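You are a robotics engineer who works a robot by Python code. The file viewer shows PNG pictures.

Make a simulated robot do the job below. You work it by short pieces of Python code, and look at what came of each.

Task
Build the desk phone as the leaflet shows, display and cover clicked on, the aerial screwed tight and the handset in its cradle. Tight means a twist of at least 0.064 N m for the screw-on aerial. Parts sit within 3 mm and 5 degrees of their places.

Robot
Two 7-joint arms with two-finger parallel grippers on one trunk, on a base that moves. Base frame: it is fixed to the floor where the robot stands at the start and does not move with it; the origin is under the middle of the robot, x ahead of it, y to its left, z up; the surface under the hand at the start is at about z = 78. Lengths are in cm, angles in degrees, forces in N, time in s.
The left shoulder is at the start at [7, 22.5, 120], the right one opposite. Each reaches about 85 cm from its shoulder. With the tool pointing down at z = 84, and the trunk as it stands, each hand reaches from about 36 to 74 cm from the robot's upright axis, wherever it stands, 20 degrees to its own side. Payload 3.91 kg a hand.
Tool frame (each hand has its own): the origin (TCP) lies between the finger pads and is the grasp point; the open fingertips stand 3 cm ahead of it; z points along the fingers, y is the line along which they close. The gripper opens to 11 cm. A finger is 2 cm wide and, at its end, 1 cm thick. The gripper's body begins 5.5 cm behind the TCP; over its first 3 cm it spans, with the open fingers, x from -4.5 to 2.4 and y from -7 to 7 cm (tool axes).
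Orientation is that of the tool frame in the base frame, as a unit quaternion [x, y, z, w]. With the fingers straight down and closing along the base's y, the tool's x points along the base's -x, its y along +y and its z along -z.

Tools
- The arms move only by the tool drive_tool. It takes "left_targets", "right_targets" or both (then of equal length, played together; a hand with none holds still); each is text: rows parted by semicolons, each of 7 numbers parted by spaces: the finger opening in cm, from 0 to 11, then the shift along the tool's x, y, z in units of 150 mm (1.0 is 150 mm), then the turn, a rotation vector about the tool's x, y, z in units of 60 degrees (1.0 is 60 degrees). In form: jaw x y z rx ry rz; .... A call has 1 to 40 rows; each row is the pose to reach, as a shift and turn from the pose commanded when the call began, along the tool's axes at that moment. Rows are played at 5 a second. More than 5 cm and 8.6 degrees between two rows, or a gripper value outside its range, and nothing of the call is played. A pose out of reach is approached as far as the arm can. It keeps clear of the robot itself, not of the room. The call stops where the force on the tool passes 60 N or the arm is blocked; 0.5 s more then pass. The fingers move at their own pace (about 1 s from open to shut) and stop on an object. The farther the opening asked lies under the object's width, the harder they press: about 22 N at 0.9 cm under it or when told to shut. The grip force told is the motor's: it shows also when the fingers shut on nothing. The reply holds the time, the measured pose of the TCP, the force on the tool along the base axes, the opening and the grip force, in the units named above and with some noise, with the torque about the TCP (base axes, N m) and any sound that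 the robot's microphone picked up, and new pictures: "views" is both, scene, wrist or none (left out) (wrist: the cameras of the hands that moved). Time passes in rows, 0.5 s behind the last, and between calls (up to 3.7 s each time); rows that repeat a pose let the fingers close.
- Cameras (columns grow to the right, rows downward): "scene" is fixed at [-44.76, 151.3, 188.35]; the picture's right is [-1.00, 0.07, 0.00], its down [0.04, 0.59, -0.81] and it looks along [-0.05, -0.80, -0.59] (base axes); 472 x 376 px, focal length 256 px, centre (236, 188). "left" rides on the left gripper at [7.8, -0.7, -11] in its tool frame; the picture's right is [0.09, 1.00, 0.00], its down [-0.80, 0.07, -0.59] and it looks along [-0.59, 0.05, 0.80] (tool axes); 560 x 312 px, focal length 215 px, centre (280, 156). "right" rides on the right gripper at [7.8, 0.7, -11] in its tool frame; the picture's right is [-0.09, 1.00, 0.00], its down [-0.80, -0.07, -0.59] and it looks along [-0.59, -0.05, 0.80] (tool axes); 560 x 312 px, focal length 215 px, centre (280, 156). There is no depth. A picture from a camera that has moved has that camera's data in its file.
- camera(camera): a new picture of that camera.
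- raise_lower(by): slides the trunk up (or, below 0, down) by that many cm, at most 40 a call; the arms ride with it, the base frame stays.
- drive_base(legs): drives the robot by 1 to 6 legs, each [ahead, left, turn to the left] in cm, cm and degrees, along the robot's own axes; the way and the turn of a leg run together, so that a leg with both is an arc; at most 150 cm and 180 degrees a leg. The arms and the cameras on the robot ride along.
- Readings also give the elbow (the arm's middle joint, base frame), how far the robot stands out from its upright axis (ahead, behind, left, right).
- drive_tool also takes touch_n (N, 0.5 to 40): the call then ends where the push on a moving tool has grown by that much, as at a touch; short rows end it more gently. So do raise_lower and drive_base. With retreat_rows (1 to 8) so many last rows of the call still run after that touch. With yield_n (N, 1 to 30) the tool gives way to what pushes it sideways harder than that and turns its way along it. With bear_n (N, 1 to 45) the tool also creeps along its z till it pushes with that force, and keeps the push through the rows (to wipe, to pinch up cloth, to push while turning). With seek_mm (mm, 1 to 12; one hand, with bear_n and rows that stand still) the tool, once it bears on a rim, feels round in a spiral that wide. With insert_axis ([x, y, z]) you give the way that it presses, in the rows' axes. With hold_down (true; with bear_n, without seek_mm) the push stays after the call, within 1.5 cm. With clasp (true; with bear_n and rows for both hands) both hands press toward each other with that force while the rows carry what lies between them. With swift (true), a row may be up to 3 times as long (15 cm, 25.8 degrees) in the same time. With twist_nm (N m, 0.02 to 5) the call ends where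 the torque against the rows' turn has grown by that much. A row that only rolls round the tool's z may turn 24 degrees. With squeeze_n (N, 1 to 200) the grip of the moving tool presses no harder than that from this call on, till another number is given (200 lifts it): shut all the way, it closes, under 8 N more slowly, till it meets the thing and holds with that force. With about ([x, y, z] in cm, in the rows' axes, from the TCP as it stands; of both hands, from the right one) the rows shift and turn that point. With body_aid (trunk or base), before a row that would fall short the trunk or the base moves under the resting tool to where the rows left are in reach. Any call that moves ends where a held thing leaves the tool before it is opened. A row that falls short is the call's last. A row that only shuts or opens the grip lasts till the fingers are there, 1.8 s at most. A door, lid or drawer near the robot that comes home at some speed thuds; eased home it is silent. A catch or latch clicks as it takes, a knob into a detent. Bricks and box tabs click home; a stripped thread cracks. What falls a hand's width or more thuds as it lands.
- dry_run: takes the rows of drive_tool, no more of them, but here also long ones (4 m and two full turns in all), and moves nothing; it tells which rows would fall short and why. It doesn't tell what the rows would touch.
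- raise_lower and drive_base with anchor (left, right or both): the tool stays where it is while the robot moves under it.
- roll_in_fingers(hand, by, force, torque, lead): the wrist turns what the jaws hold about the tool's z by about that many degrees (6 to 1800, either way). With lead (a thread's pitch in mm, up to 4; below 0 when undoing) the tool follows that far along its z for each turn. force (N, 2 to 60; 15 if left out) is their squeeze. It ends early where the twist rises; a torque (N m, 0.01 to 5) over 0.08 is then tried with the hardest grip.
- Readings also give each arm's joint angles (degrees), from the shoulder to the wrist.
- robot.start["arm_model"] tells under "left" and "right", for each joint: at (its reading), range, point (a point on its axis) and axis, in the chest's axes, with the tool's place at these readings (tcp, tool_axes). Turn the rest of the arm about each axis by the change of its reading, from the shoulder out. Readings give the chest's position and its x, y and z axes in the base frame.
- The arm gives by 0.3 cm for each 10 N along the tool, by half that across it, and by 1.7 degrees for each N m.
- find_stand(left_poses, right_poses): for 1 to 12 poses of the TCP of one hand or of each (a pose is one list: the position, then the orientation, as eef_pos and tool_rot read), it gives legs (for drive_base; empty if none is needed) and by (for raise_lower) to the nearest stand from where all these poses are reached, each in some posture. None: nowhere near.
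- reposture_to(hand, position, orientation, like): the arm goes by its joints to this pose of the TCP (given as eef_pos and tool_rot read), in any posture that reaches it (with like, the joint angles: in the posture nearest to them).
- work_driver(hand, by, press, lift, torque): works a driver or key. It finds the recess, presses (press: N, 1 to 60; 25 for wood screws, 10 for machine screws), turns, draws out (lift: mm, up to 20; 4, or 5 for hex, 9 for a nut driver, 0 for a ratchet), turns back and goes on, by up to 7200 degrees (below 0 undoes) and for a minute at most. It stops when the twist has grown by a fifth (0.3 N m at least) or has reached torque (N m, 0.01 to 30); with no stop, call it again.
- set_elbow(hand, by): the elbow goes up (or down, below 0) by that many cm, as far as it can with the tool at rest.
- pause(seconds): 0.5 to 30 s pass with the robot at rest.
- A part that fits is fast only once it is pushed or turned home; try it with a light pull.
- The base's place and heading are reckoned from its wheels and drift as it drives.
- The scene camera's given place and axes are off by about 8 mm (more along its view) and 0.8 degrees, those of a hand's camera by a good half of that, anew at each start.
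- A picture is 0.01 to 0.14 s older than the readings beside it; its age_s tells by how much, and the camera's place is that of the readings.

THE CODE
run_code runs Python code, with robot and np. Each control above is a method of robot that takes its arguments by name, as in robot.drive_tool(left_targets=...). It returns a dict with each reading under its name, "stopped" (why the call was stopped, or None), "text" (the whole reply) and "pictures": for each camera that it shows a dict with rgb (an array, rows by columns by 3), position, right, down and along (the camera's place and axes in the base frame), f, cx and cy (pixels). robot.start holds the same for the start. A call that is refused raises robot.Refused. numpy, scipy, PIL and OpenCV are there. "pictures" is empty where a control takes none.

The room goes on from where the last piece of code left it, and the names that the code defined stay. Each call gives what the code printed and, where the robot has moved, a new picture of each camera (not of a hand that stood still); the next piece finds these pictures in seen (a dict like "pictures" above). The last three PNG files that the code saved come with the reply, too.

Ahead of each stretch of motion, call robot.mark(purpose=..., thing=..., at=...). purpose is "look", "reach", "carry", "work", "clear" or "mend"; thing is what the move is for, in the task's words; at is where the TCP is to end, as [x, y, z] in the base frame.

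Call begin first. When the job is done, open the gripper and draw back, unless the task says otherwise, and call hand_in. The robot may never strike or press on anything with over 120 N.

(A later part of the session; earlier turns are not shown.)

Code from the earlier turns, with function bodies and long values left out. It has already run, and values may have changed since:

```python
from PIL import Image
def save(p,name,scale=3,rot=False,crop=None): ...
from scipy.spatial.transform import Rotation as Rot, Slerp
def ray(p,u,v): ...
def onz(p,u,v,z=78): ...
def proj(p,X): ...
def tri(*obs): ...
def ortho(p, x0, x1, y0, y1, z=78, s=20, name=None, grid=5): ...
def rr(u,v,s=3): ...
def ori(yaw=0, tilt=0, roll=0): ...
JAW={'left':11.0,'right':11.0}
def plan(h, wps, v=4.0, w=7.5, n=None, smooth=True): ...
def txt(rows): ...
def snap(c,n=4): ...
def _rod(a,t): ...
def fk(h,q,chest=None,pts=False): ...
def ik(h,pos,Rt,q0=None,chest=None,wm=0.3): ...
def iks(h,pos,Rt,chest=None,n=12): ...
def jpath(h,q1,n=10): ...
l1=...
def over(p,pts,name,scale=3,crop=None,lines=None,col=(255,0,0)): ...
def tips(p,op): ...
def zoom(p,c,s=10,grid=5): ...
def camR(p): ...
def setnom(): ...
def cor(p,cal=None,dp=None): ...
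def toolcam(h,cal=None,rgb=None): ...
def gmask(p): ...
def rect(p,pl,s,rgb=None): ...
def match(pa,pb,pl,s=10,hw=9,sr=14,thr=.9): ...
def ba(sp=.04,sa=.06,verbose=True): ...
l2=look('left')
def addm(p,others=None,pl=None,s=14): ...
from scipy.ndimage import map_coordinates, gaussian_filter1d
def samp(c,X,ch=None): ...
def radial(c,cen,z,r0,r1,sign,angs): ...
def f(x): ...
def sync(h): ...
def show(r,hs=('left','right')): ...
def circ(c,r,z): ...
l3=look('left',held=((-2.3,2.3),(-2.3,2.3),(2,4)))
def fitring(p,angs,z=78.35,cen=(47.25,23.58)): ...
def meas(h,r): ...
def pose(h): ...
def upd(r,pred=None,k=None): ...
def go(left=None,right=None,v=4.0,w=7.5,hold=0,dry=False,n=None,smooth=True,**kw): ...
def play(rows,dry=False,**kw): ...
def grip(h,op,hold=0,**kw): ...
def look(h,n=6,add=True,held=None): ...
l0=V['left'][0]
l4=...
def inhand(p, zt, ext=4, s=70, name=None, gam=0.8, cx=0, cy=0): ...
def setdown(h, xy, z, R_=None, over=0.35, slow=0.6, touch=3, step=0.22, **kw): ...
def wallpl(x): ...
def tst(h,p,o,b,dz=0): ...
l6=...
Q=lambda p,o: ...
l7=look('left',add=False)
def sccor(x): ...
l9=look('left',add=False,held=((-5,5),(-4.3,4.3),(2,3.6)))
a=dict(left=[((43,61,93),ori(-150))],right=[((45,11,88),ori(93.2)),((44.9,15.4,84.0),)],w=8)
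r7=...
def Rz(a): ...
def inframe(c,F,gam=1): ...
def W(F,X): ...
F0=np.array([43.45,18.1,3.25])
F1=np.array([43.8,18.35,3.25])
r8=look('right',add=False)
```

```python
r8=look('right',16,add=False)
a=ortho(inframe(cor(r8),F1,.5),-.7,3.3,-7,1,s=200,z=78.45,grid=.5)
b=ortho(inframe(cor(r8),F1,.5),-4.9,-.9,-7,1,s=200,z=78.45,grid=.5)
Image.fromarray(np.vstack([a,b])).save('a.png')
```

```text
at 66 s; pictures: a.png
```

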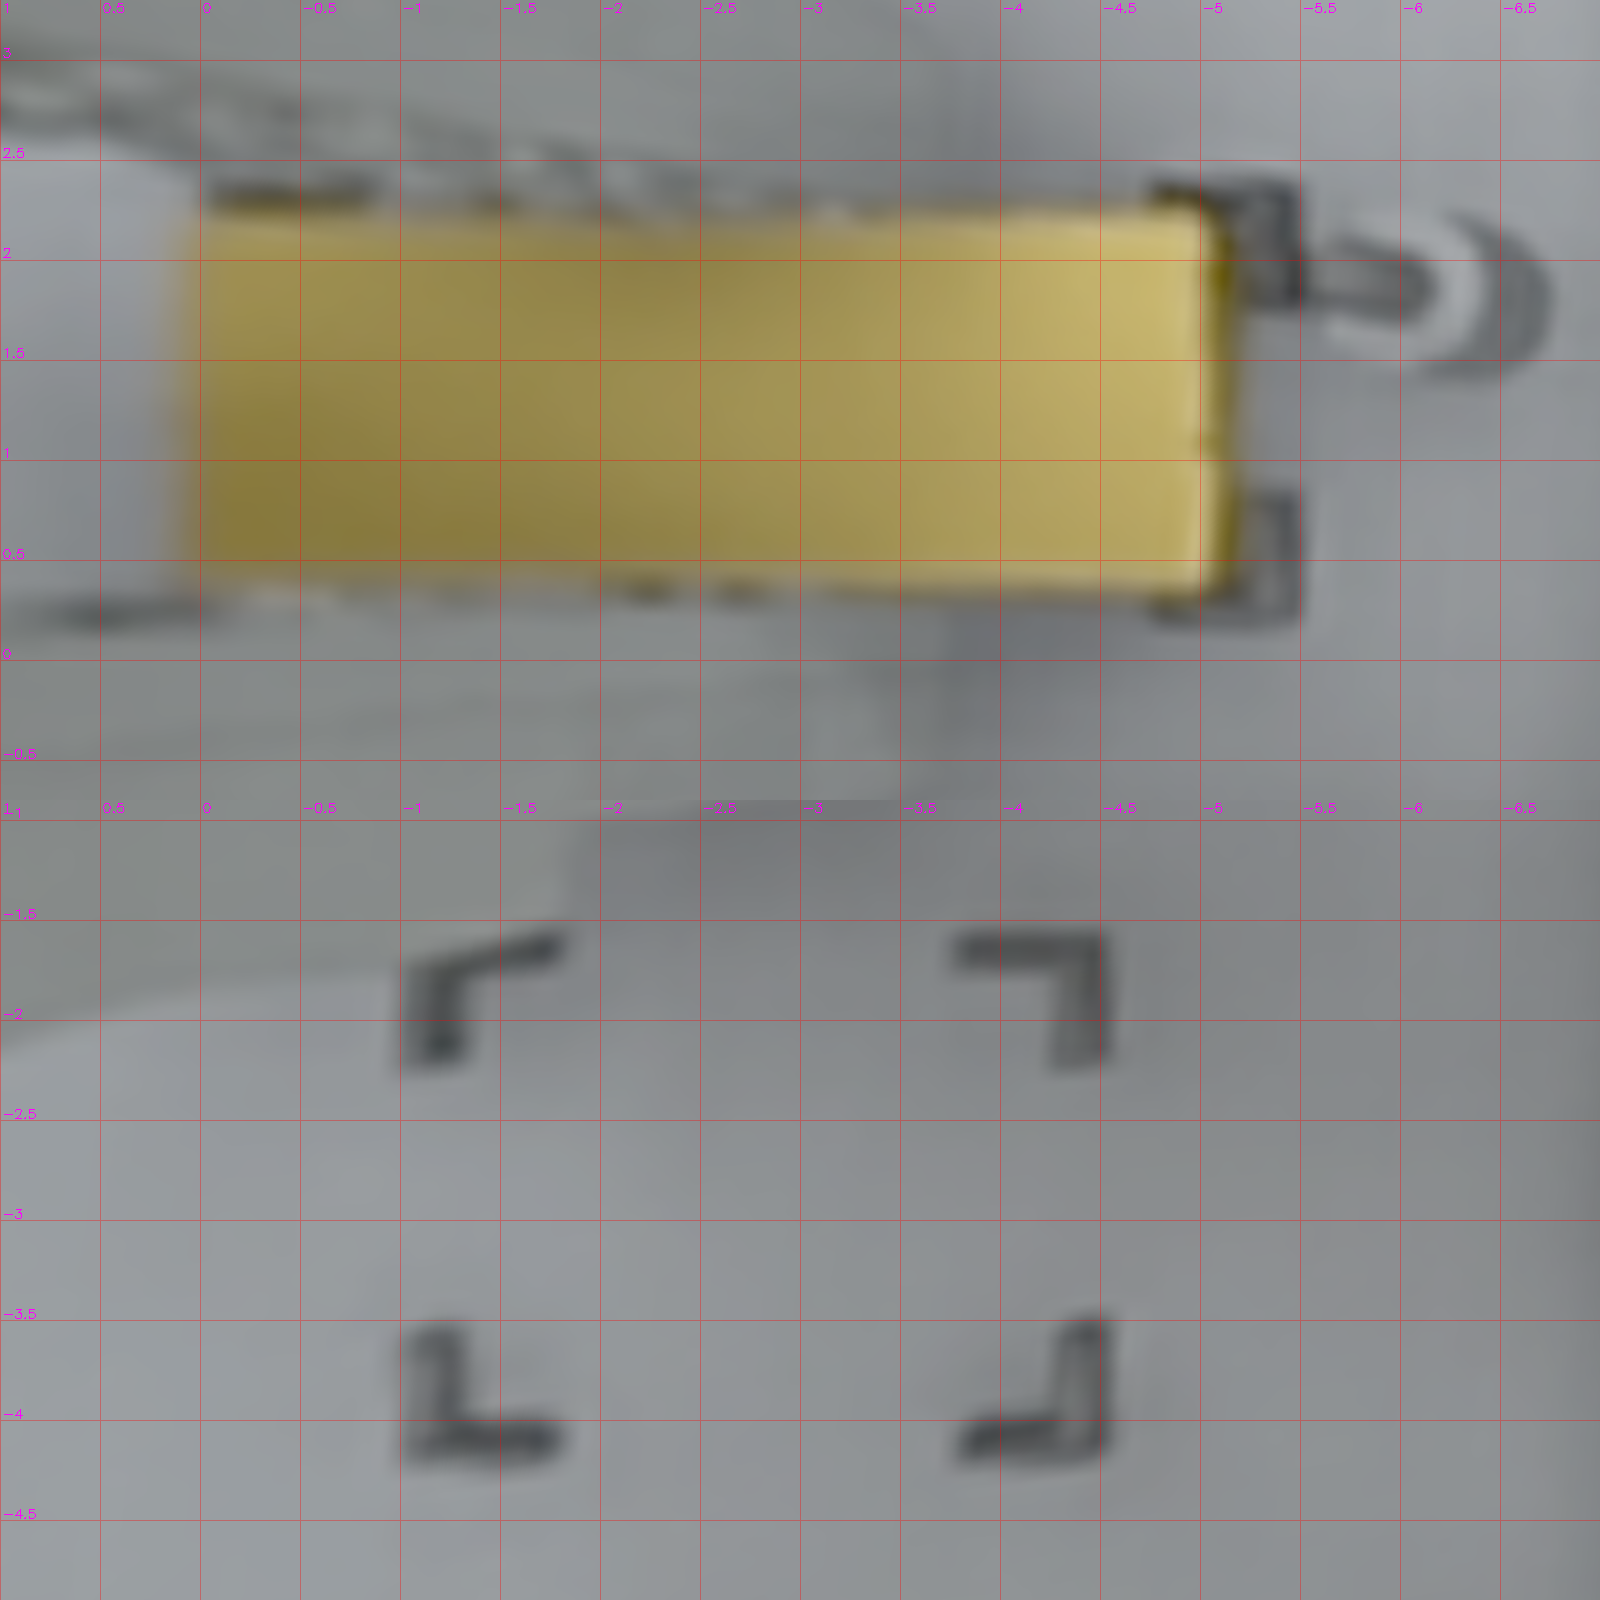

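```python
def wiggle(h,pts,bear=3,**kw):
    return play({h:[[JAW[h],x/15,y/15,0,0,0,0] for x,y in pts]},bear_n=bear,**kw)
r=wiggle('right',[(0,.03),(0,.07),(.06,.05),(.06,-.02),(-.05,-.02),(-.05,.05),(0,.03),(0,.03)])
r9=look('right',12,add=False)
a=ortho(inframe(cor(r9),F1,.5),-.7,3.3,-7,1,s=200,z=78.45,grid=.5)
b=ortho(inframe(cor(r9),F1,.5),-4.9,-.9,-7,1,s=200,z=78.45,grid=.5)
Image.fromarray(np.vstack([a,b])).save('a.png')
def edge(c,A,B,n,z,w=.35,sign=0,k=15,ch=None):
    # mean offset along n of an edge between A and B
    A,B,n=[np.array(x,float) for x in(A,B,n)];ss=np.linspace(-w,w,141)
    X=A+np.linspace(0,1,k)[:,None,None]*(B-A)+ss[None,:,None]*n;X=np.concatenate([X,np.full(X.shape[:2]+(1,),z)],-1)
    g=np.gradient(gaussian_filter1d(samp(c,X,ch).mean(0),3));g=np.abs(g) if sign==0 else g*sign
    return ss[g.argmax()]
for q,F in((l6,F0),(r7,F1),(r8,F1),(r9,F1)):
    c=inframe(cor(q),F);a=8.5+edge(c,(8.5,-6),(8.5,-5),(1,0),78.25,sign=-1);b=-8.5+edge(c,(-8.5,-6),(-8.5,-1),(1,0),78.25,sign=1);print(c['position'],a,b,a-b)
```

```text
t 68.0 stopped: None
  right [45.19 15.69 81.39] ytr [93.1 -0.  -0.2] F [0.4, -0.1, 1.7] T [-0.07, -0.03, 0.01] open 1.74 grip 12.5 q [  96.   30. -121.  112.  -62.   -6.   76.]
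   meas-pred [-0.   -0.   -0.16] [-0.01 -0.11 -0.1 ]
[ -9.16   9.42 109.32] 8.62 -8.595 17.215
[  0.35 -11.58  95.07] 8.555 -8.43 16.985
[  0.69 -11.33  92.63] 8.555 -8.4 16.955
[  0.61 -11.29  92.47] 8.545 -8.415 16.96
at 68 s; pictures: scene, a.png
```

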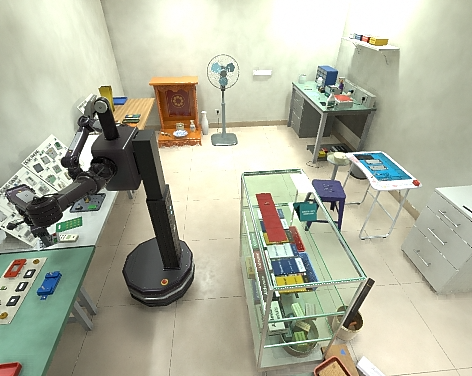

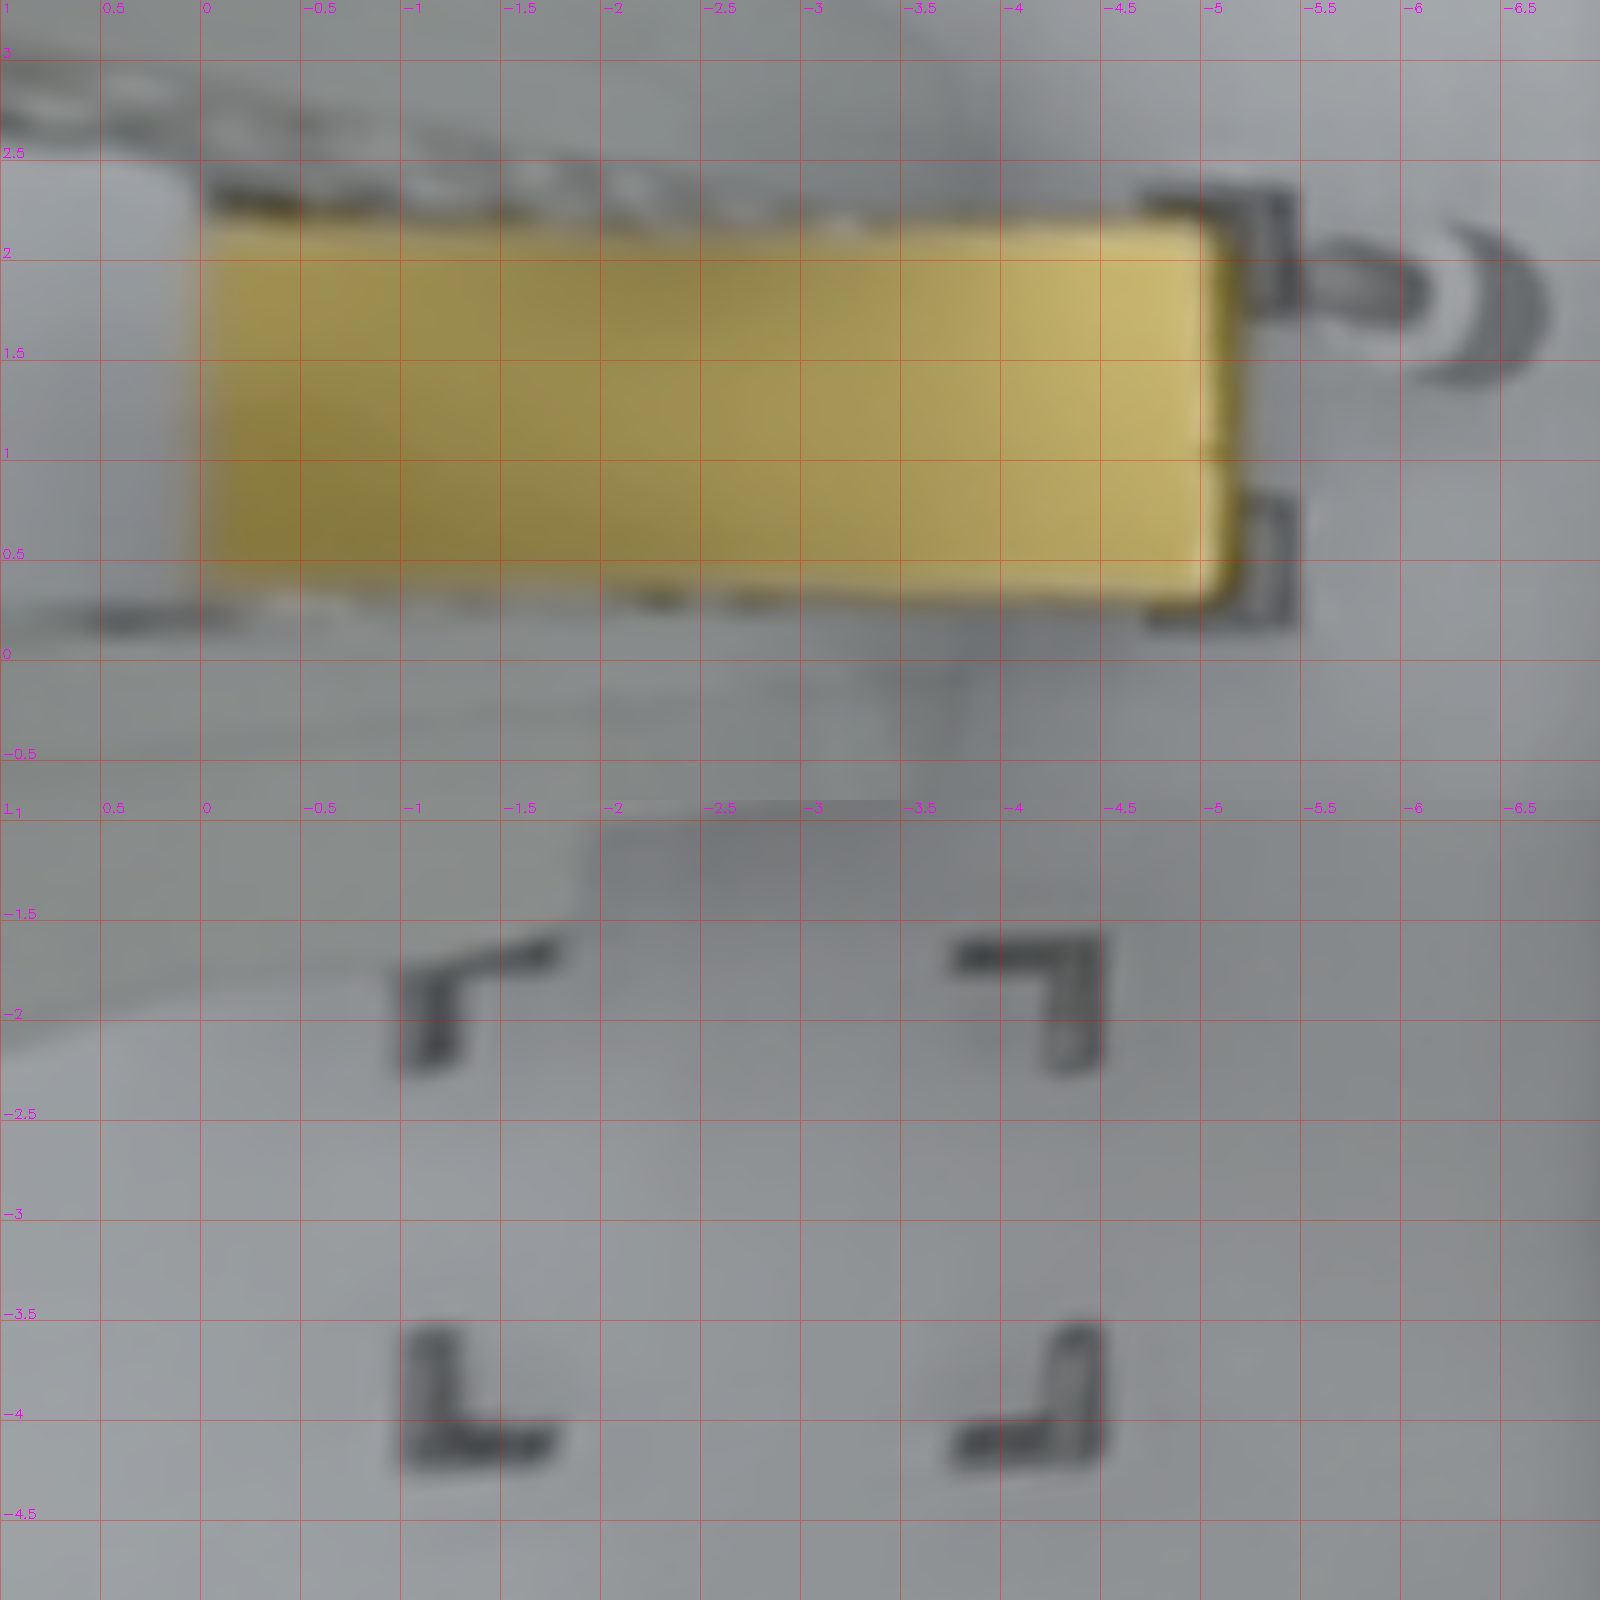

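```python
t=pose('right')[0];JAW['right']=2.5
a=dict(right=[((t[0],t[1],84.5),),((46.5,12,87.5),ori(86),2.8),((58,-23,88),ori(8),3.6),((59.3,-25.8,85),ori(3.5),3.6)],w=8)
if go(**a,dry=True):
    robot.mark(purpose='clear',thing='amber strip',at=[t[0],t[1],84.5])
    grip('right',2.5)
    p=look('right',add=False);ortho(inframe(cor(p),F1,.5),-1.7,4.3,-7,1,s=120,z=78.45,grid=.5,name='c.png')
    robot.mark(purpose='reach',thing='small module',at=[59.6,-25.8,81.3])
    go(**a)
    r10=look('right',add=False);save(r10,'a.png',3,True)
    Image.fromarray(np.hstack([ortho(cor(q),56.5,62.5,-28.5,-23.5,s=110,z=78.0,grid=.5) for q in(r10,l7,l4)])).save('b.png')
```

```text
15 rows: every row is in reach
t 69.0 stopped: None
  right [45.2  15.7  81.35] ytr [93.2 -0.  -0.1] F [0.4, -1.0, 2.0] T [-0.02, 0.04, -0.01] open 2.53 grip 0.1 q [  96.   30. -121.  112.  -62.   -6.   76.]
  > right_mean force: [-0.19, 0.15, 2.86]
   meas-pred [ 0.03  0.01 -0.11] [-0.06  0.07  0.06]
t 73.1 stopped: None
  right [ 59.36 -25.83  84.98] ytr [3.6 0.  0.1] F [-0.4, -0.9, -1.2] T [0.02, 0.01, 0.01] open 3.55 grip 0.1 q [  96.   54. -124.   53.  -67.   20.   89.]
   meas-pred [ 0.16 -0.1  -0.07] [ 0.18 -0.04  0.21]
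at 73 s; pictures: scene, right, c.png, a.png, b.png
```

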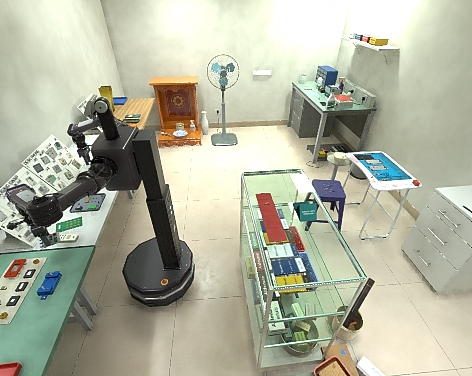

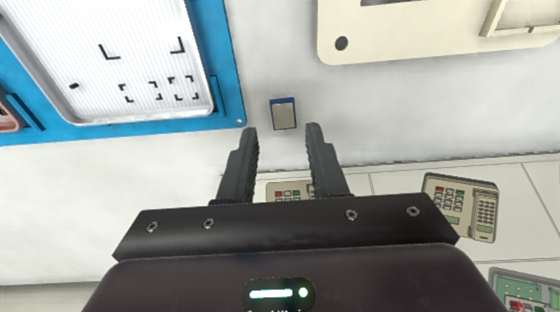

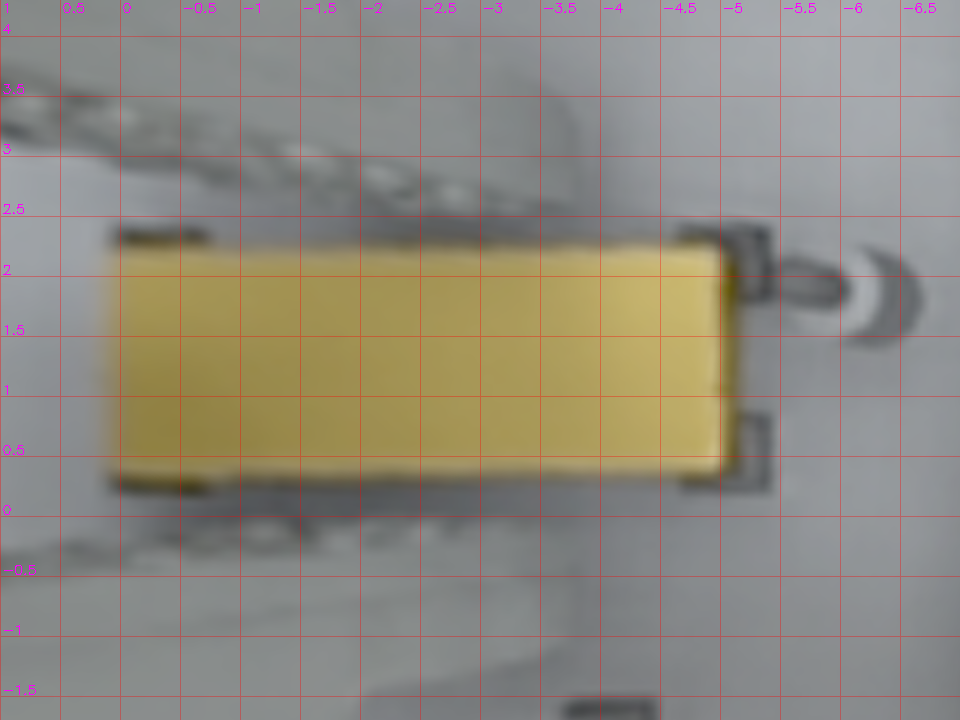

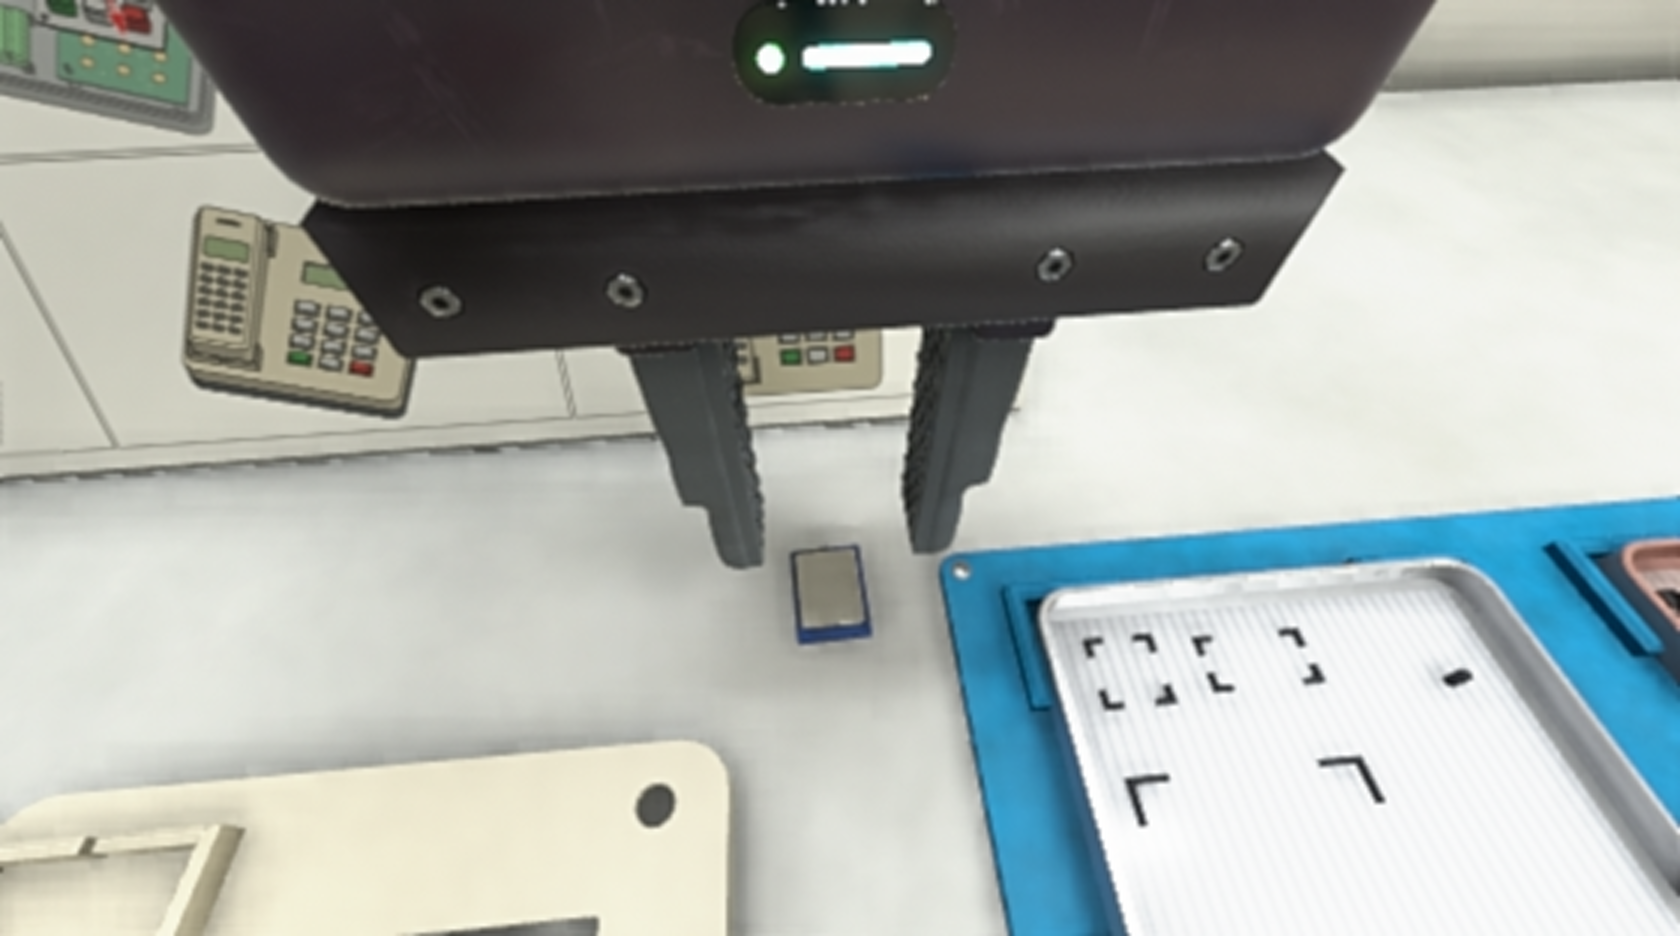

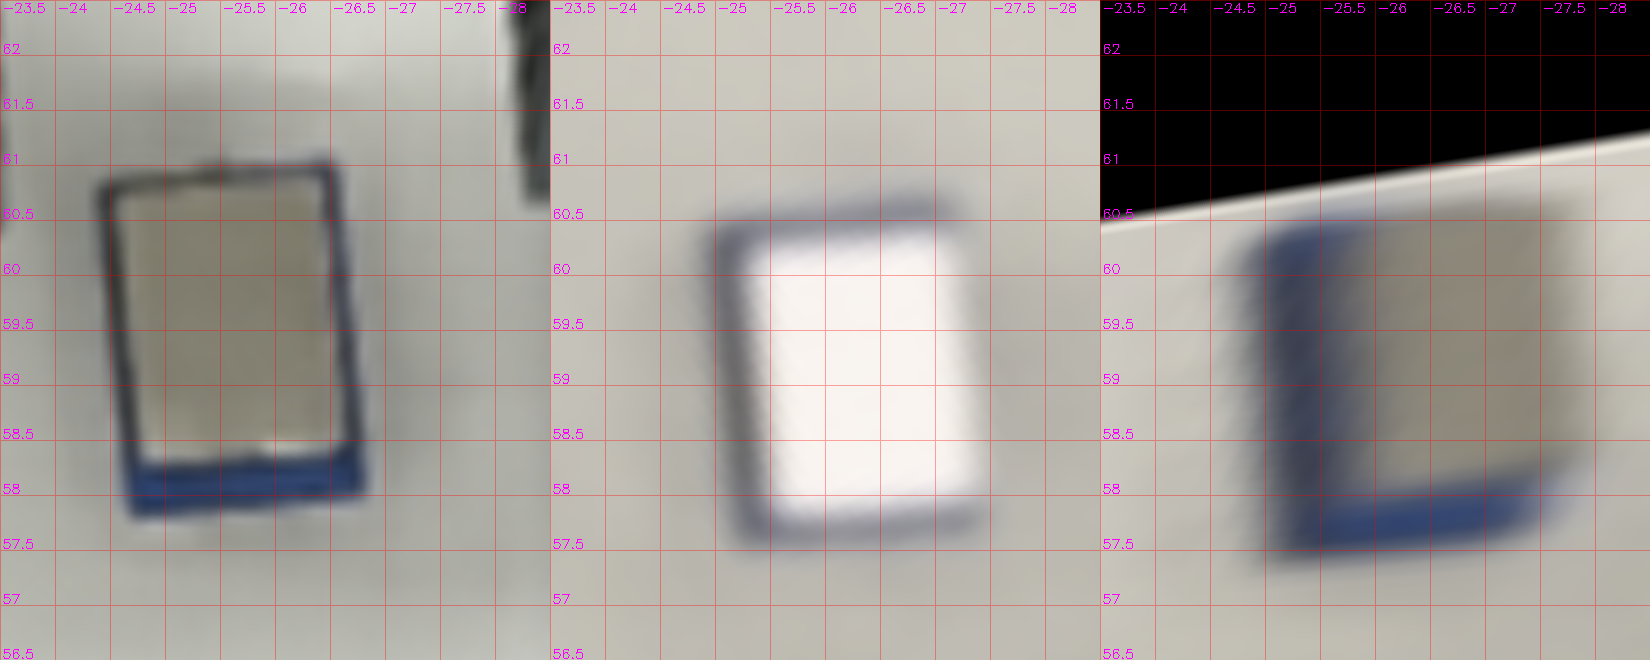

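```python
JAW['right']=3.2
r=setdown('right',(59.37,-25.62),81.14,ori(95.5-90),over=0,slow=.4,step=.2)
r=grip('right',0,squeeze_n=14)
gc=pose('right');pc=look('right',add=False)
if 1.6<r['right_opening']<2.4:
    robot.mark(purpose='carry',thing='small module',at=list(W(F1,(-2.93,-2.71,81.43))))
    go(right=[((59.37,-25.62,84),),((57,-20,86.5),ori(16)),((43,12,86.5),ori(88)),(W(F1,(-2.92,-2.72,83.2)),ori(93.25))],w=8)
    r11=look('right',add=False);save(r11,'a.png',3,True)
    Image.fromarray(np.hstack([inhand(pc,2.75,3,100),inhand(r11,2.75,3,100)])).save('b.png')
    ortho(inframe(cor(r11),F1,.5),-5,3.3,-7,1,s=130,z=78.45,grid=.5,name='c.png')
```

```text
t 75.3 stopped: None
  right [ 59.38 -25.64  81.08] ytr [ 5.6 -0.1  0.1] F [-0.5, -0.1, -0.3] T [0.0, -0.03, -0.01] open 3.22 grip 0.0 q [  90.   52. -124.   50.  -63.   21.   88.]
   meas-pred [ 0.02 -0.05 -0.16] [0.25 0.43 0.18]
t 76.6 stopped: None
  right [ 59.37 -25.62  81.04] ytr [ 5.6 -0.2  0.1] F [1.2, 0.1, -0.1] T [0.0, 0.0, 0.03] open 2.13 grip 12.0 q [  90.   52. -124.   50.  -63.   21.   88.]
  > right_mean force: [-0.12, 0.09, -0.1]
   meas-pred [-0.02  0.06 -0.13] [-0.1   0.1   0.01]
t 80.6 stopped: None
  right [41.1  15.48 83.15] ytr [93.1 -0.1 -0.1] F [0.5, -0.1, 0.2] T [0.01, 0.0, -0.03] open 2.13 grip 12.1 q [  95.   34. -117.  121.  -67.   -9.   82.]
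   meas-pred [ 0.17  0.03 -0.14] [-0.25 -0.2  -0.3 ]
at 81 s; pictures: scene, right, a.png, b.png, c.png
```

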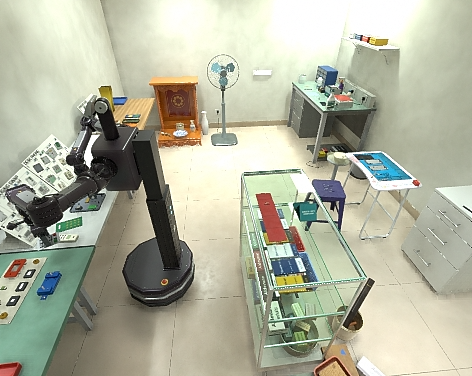

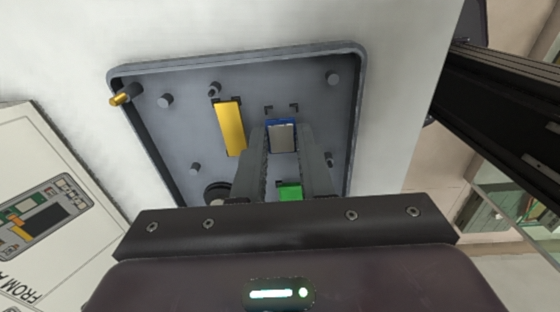

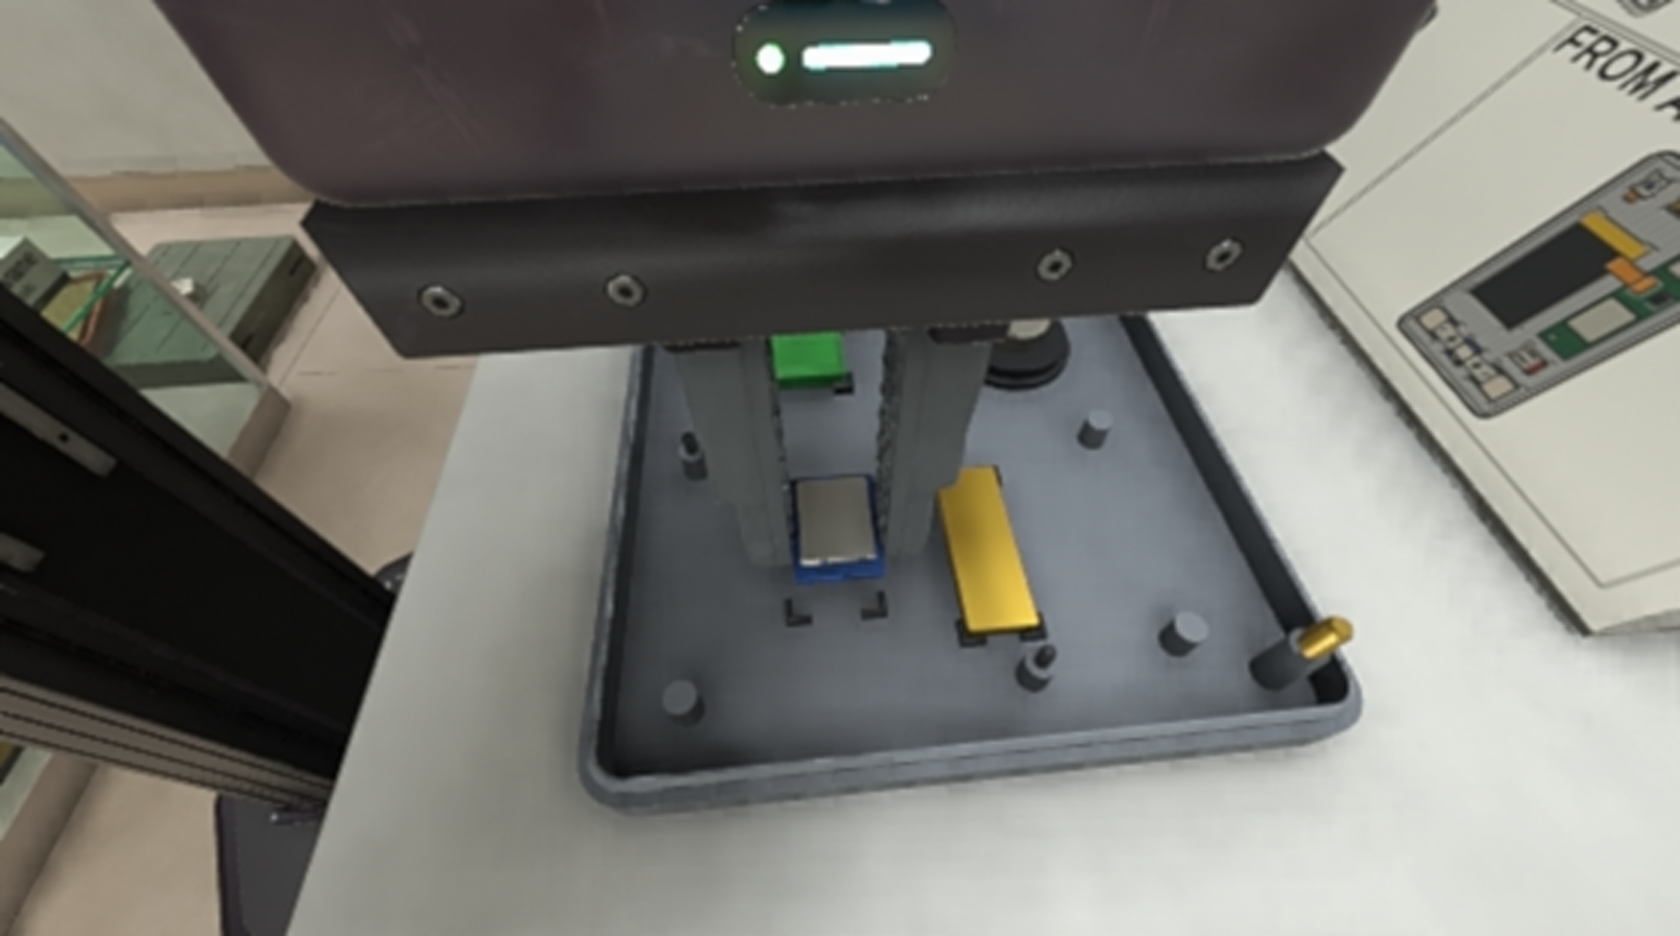

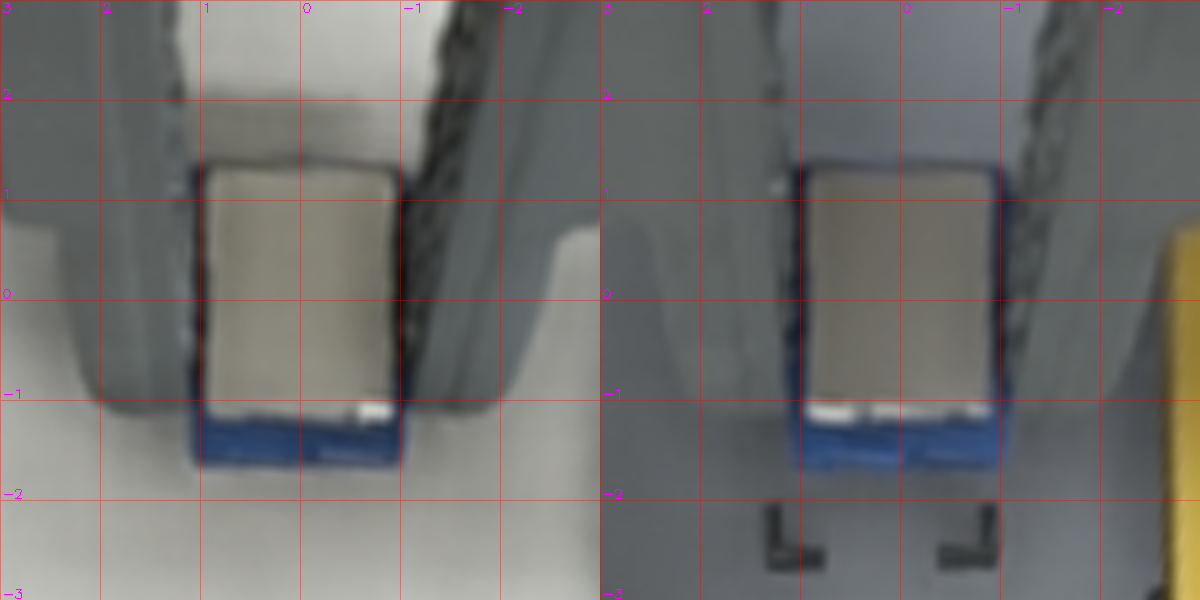

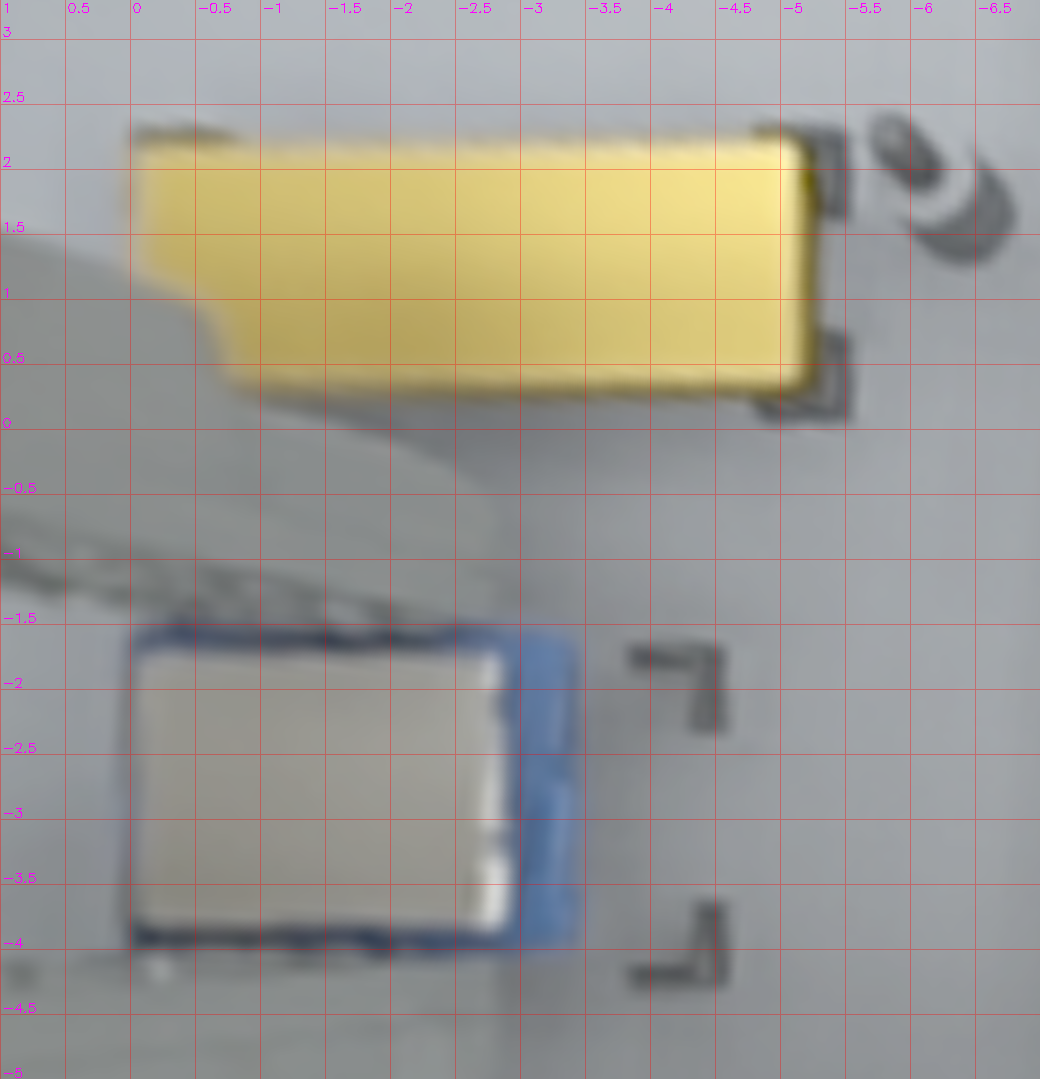

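```python
r=setdown('right',W(F1,(-2.96,-2.72)),81.32,ori(93.2),slow=.5,step=.2)
r12=look('right',12,add=False)
ortho(inframe(cor(r12),F1,.5),-5.5,-.5,-6,0,s=200,z=78.45,grid=.5,name='c.png')
def depth(q,F):
    c=inframe(cor(q),F);a=8.5+edge(c,(8.5,-4.5),(8.5,-2),(1,0),78.25,sign=-1);b=-8.5+edge(c,(-8.5,-6),(-8.5,-2),(1,0),78.25,sign=1);print(c['position'],a,b,a-b,'cam z by scale',78.25+(c['position'][2]-78.25)*16.96/(a-b))
for q in(r9,r11,r12): depth(q,F1)
```

```text
t 82.6 stopped: stopped in row 7 (right hand): the force on the tool changed by as much as was asked; the commanded pose now lies on the row's line, as far along as the tool got
  right [40.98 15.46 81.48] ytr [93.1 -0.1 -0. ] F [-0.5, 0.5, 0.2] T [0.02, 0.0, -0.01] open 2.13 grip 11.8 q [  93.   33. -118.  120.  -65.  -11.   81.]
  > stopped in row 7 (right hand): the force on the tool changed by as much as was asked; the commanded pose now lies on the row's line, as far along as the tool got
   meas-pred [-0.04 -0.01 -0.  ] [-0.3  -0.08 -0.21]
[  0.61 -11.29  92.47] 8.53 -8.415 16.945 cam z by scale 92.48174624154159
[ -3.46 -11.26  94.24] 8.49 -8.475 16.965 cam z by scale 94.2323265052365
[ -3.57 -11.26  92.57] 8.445 -8.405 16.85 cam z by scale 92.66022044006887
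at 83 s; pictures: scene, right, c.png
```

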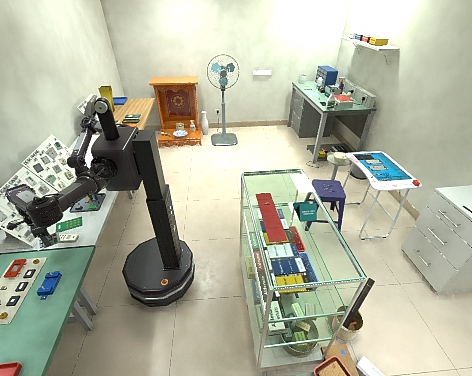

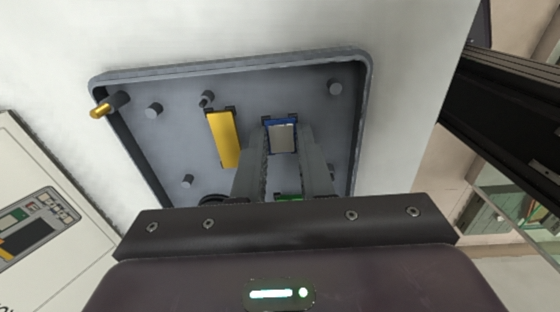

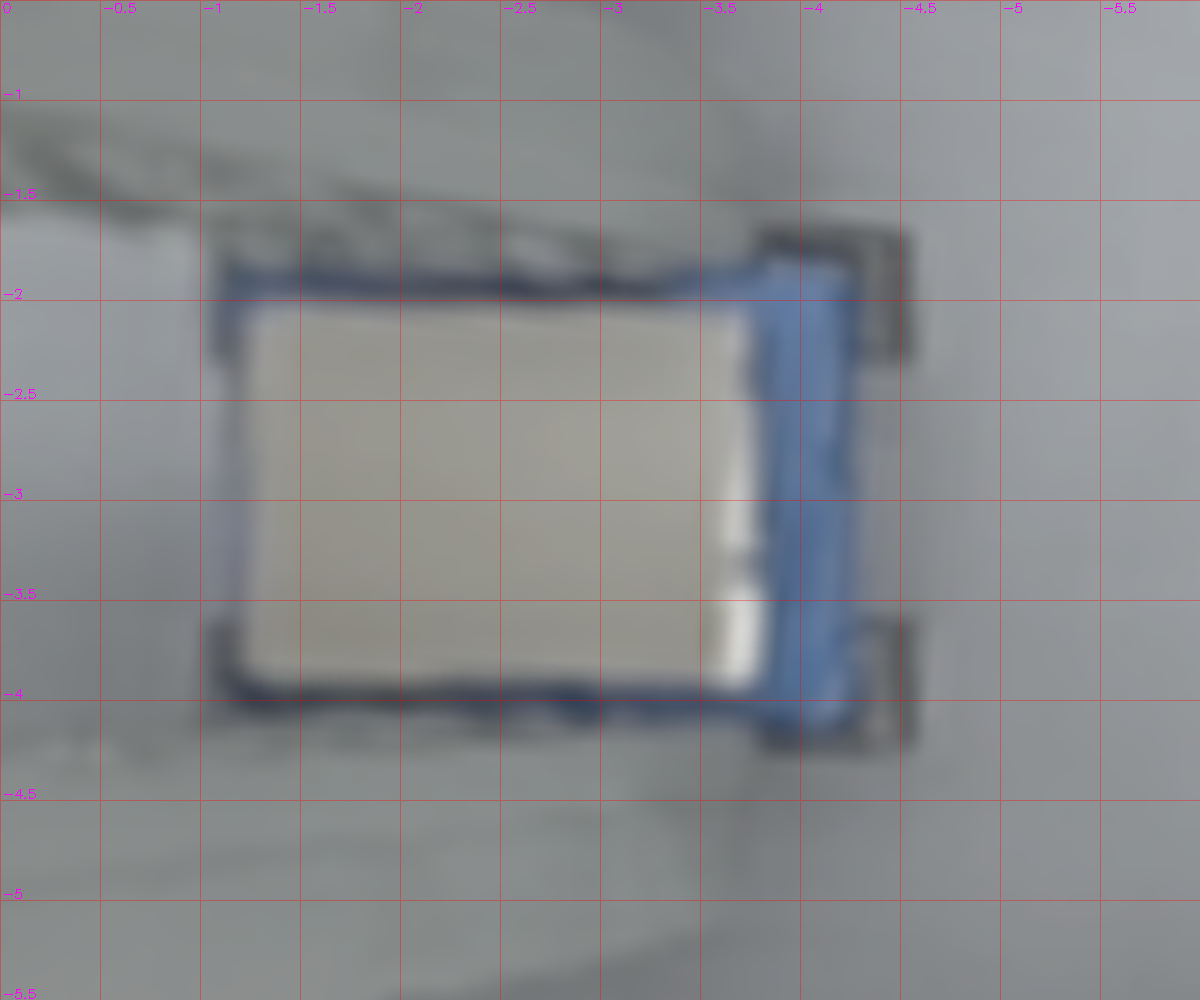

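```python
r=wiggle('right',[(0,0),(-.02,0),(-.04,0),(-.04,0)],bear=3)
p=look('right',8,add=False);depth(p,F1)
a=ortho(inframe(cor(p),F1,.5),-5.5,-.5,-6,0,s=130,z=78.45,grid=.5)
robot.mark(purpose='clear',thing='small module',at=list(pose('right')[0]+[0,0,4]))
grip('right',2.9)
p=look('right',8,add=False);depth(p,F1)
b=ortho(inframe(cor(p),F1,.5),-5.5,-.5,-6,0,s=130,z=78.45,grid=.5)
Image.fromarray(np.hstack([a,b])).save('a.png')
FB0=np.array([47.0,37.75,22.5])
Image.fromarray(np.hstack([ortho(inframe(cor(q),FB0,.7),-8,8,-5,5,s=56,z=78.16,grid=1) for q in(l1,l3,l0)])).save('b.png')
```

```text
t 83.6 stopped: None
  right [41.01 15.53 81.28] ytr [93.1 -0.2 -0.1] F [-0.9, 0.0, 4.0] T [0.01, 0.07, 0.0] open 2.13 grip 12.3 q [  93.   33. -118.  120.  -65.  -11.   80.]
   meas-pred [ 0.03  0.03 -0.2 ] [-0.11 -0.04 -0.07]
[ -3.56 -11.17  92.38] 8.42 -8.425 16.845 cam z by scale 92.4796341998073
t 84.4 stopped: None
  right [40.99 15.52 81.27] ytr [93.2 -0.2 -0. ] F [0.0, 0.1, 3.8] T [0.06, 0.06, -0.02] open 2.94 grip 0.0 q [  93.   33. -118.  119.  -65.  -11.   80.]
  > right_mean force: [0.01, 0.08, 3.93]
   meas-pred [-0.06 -0.03 -0.02] [0.01 0.09 0.55]
[ -3.54 -11.19  92.37] 8.49 -8.4 16.89 cam z by scale 92.43277670484774
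at 84 s; pictures: scene, right, a.png, b.png
```

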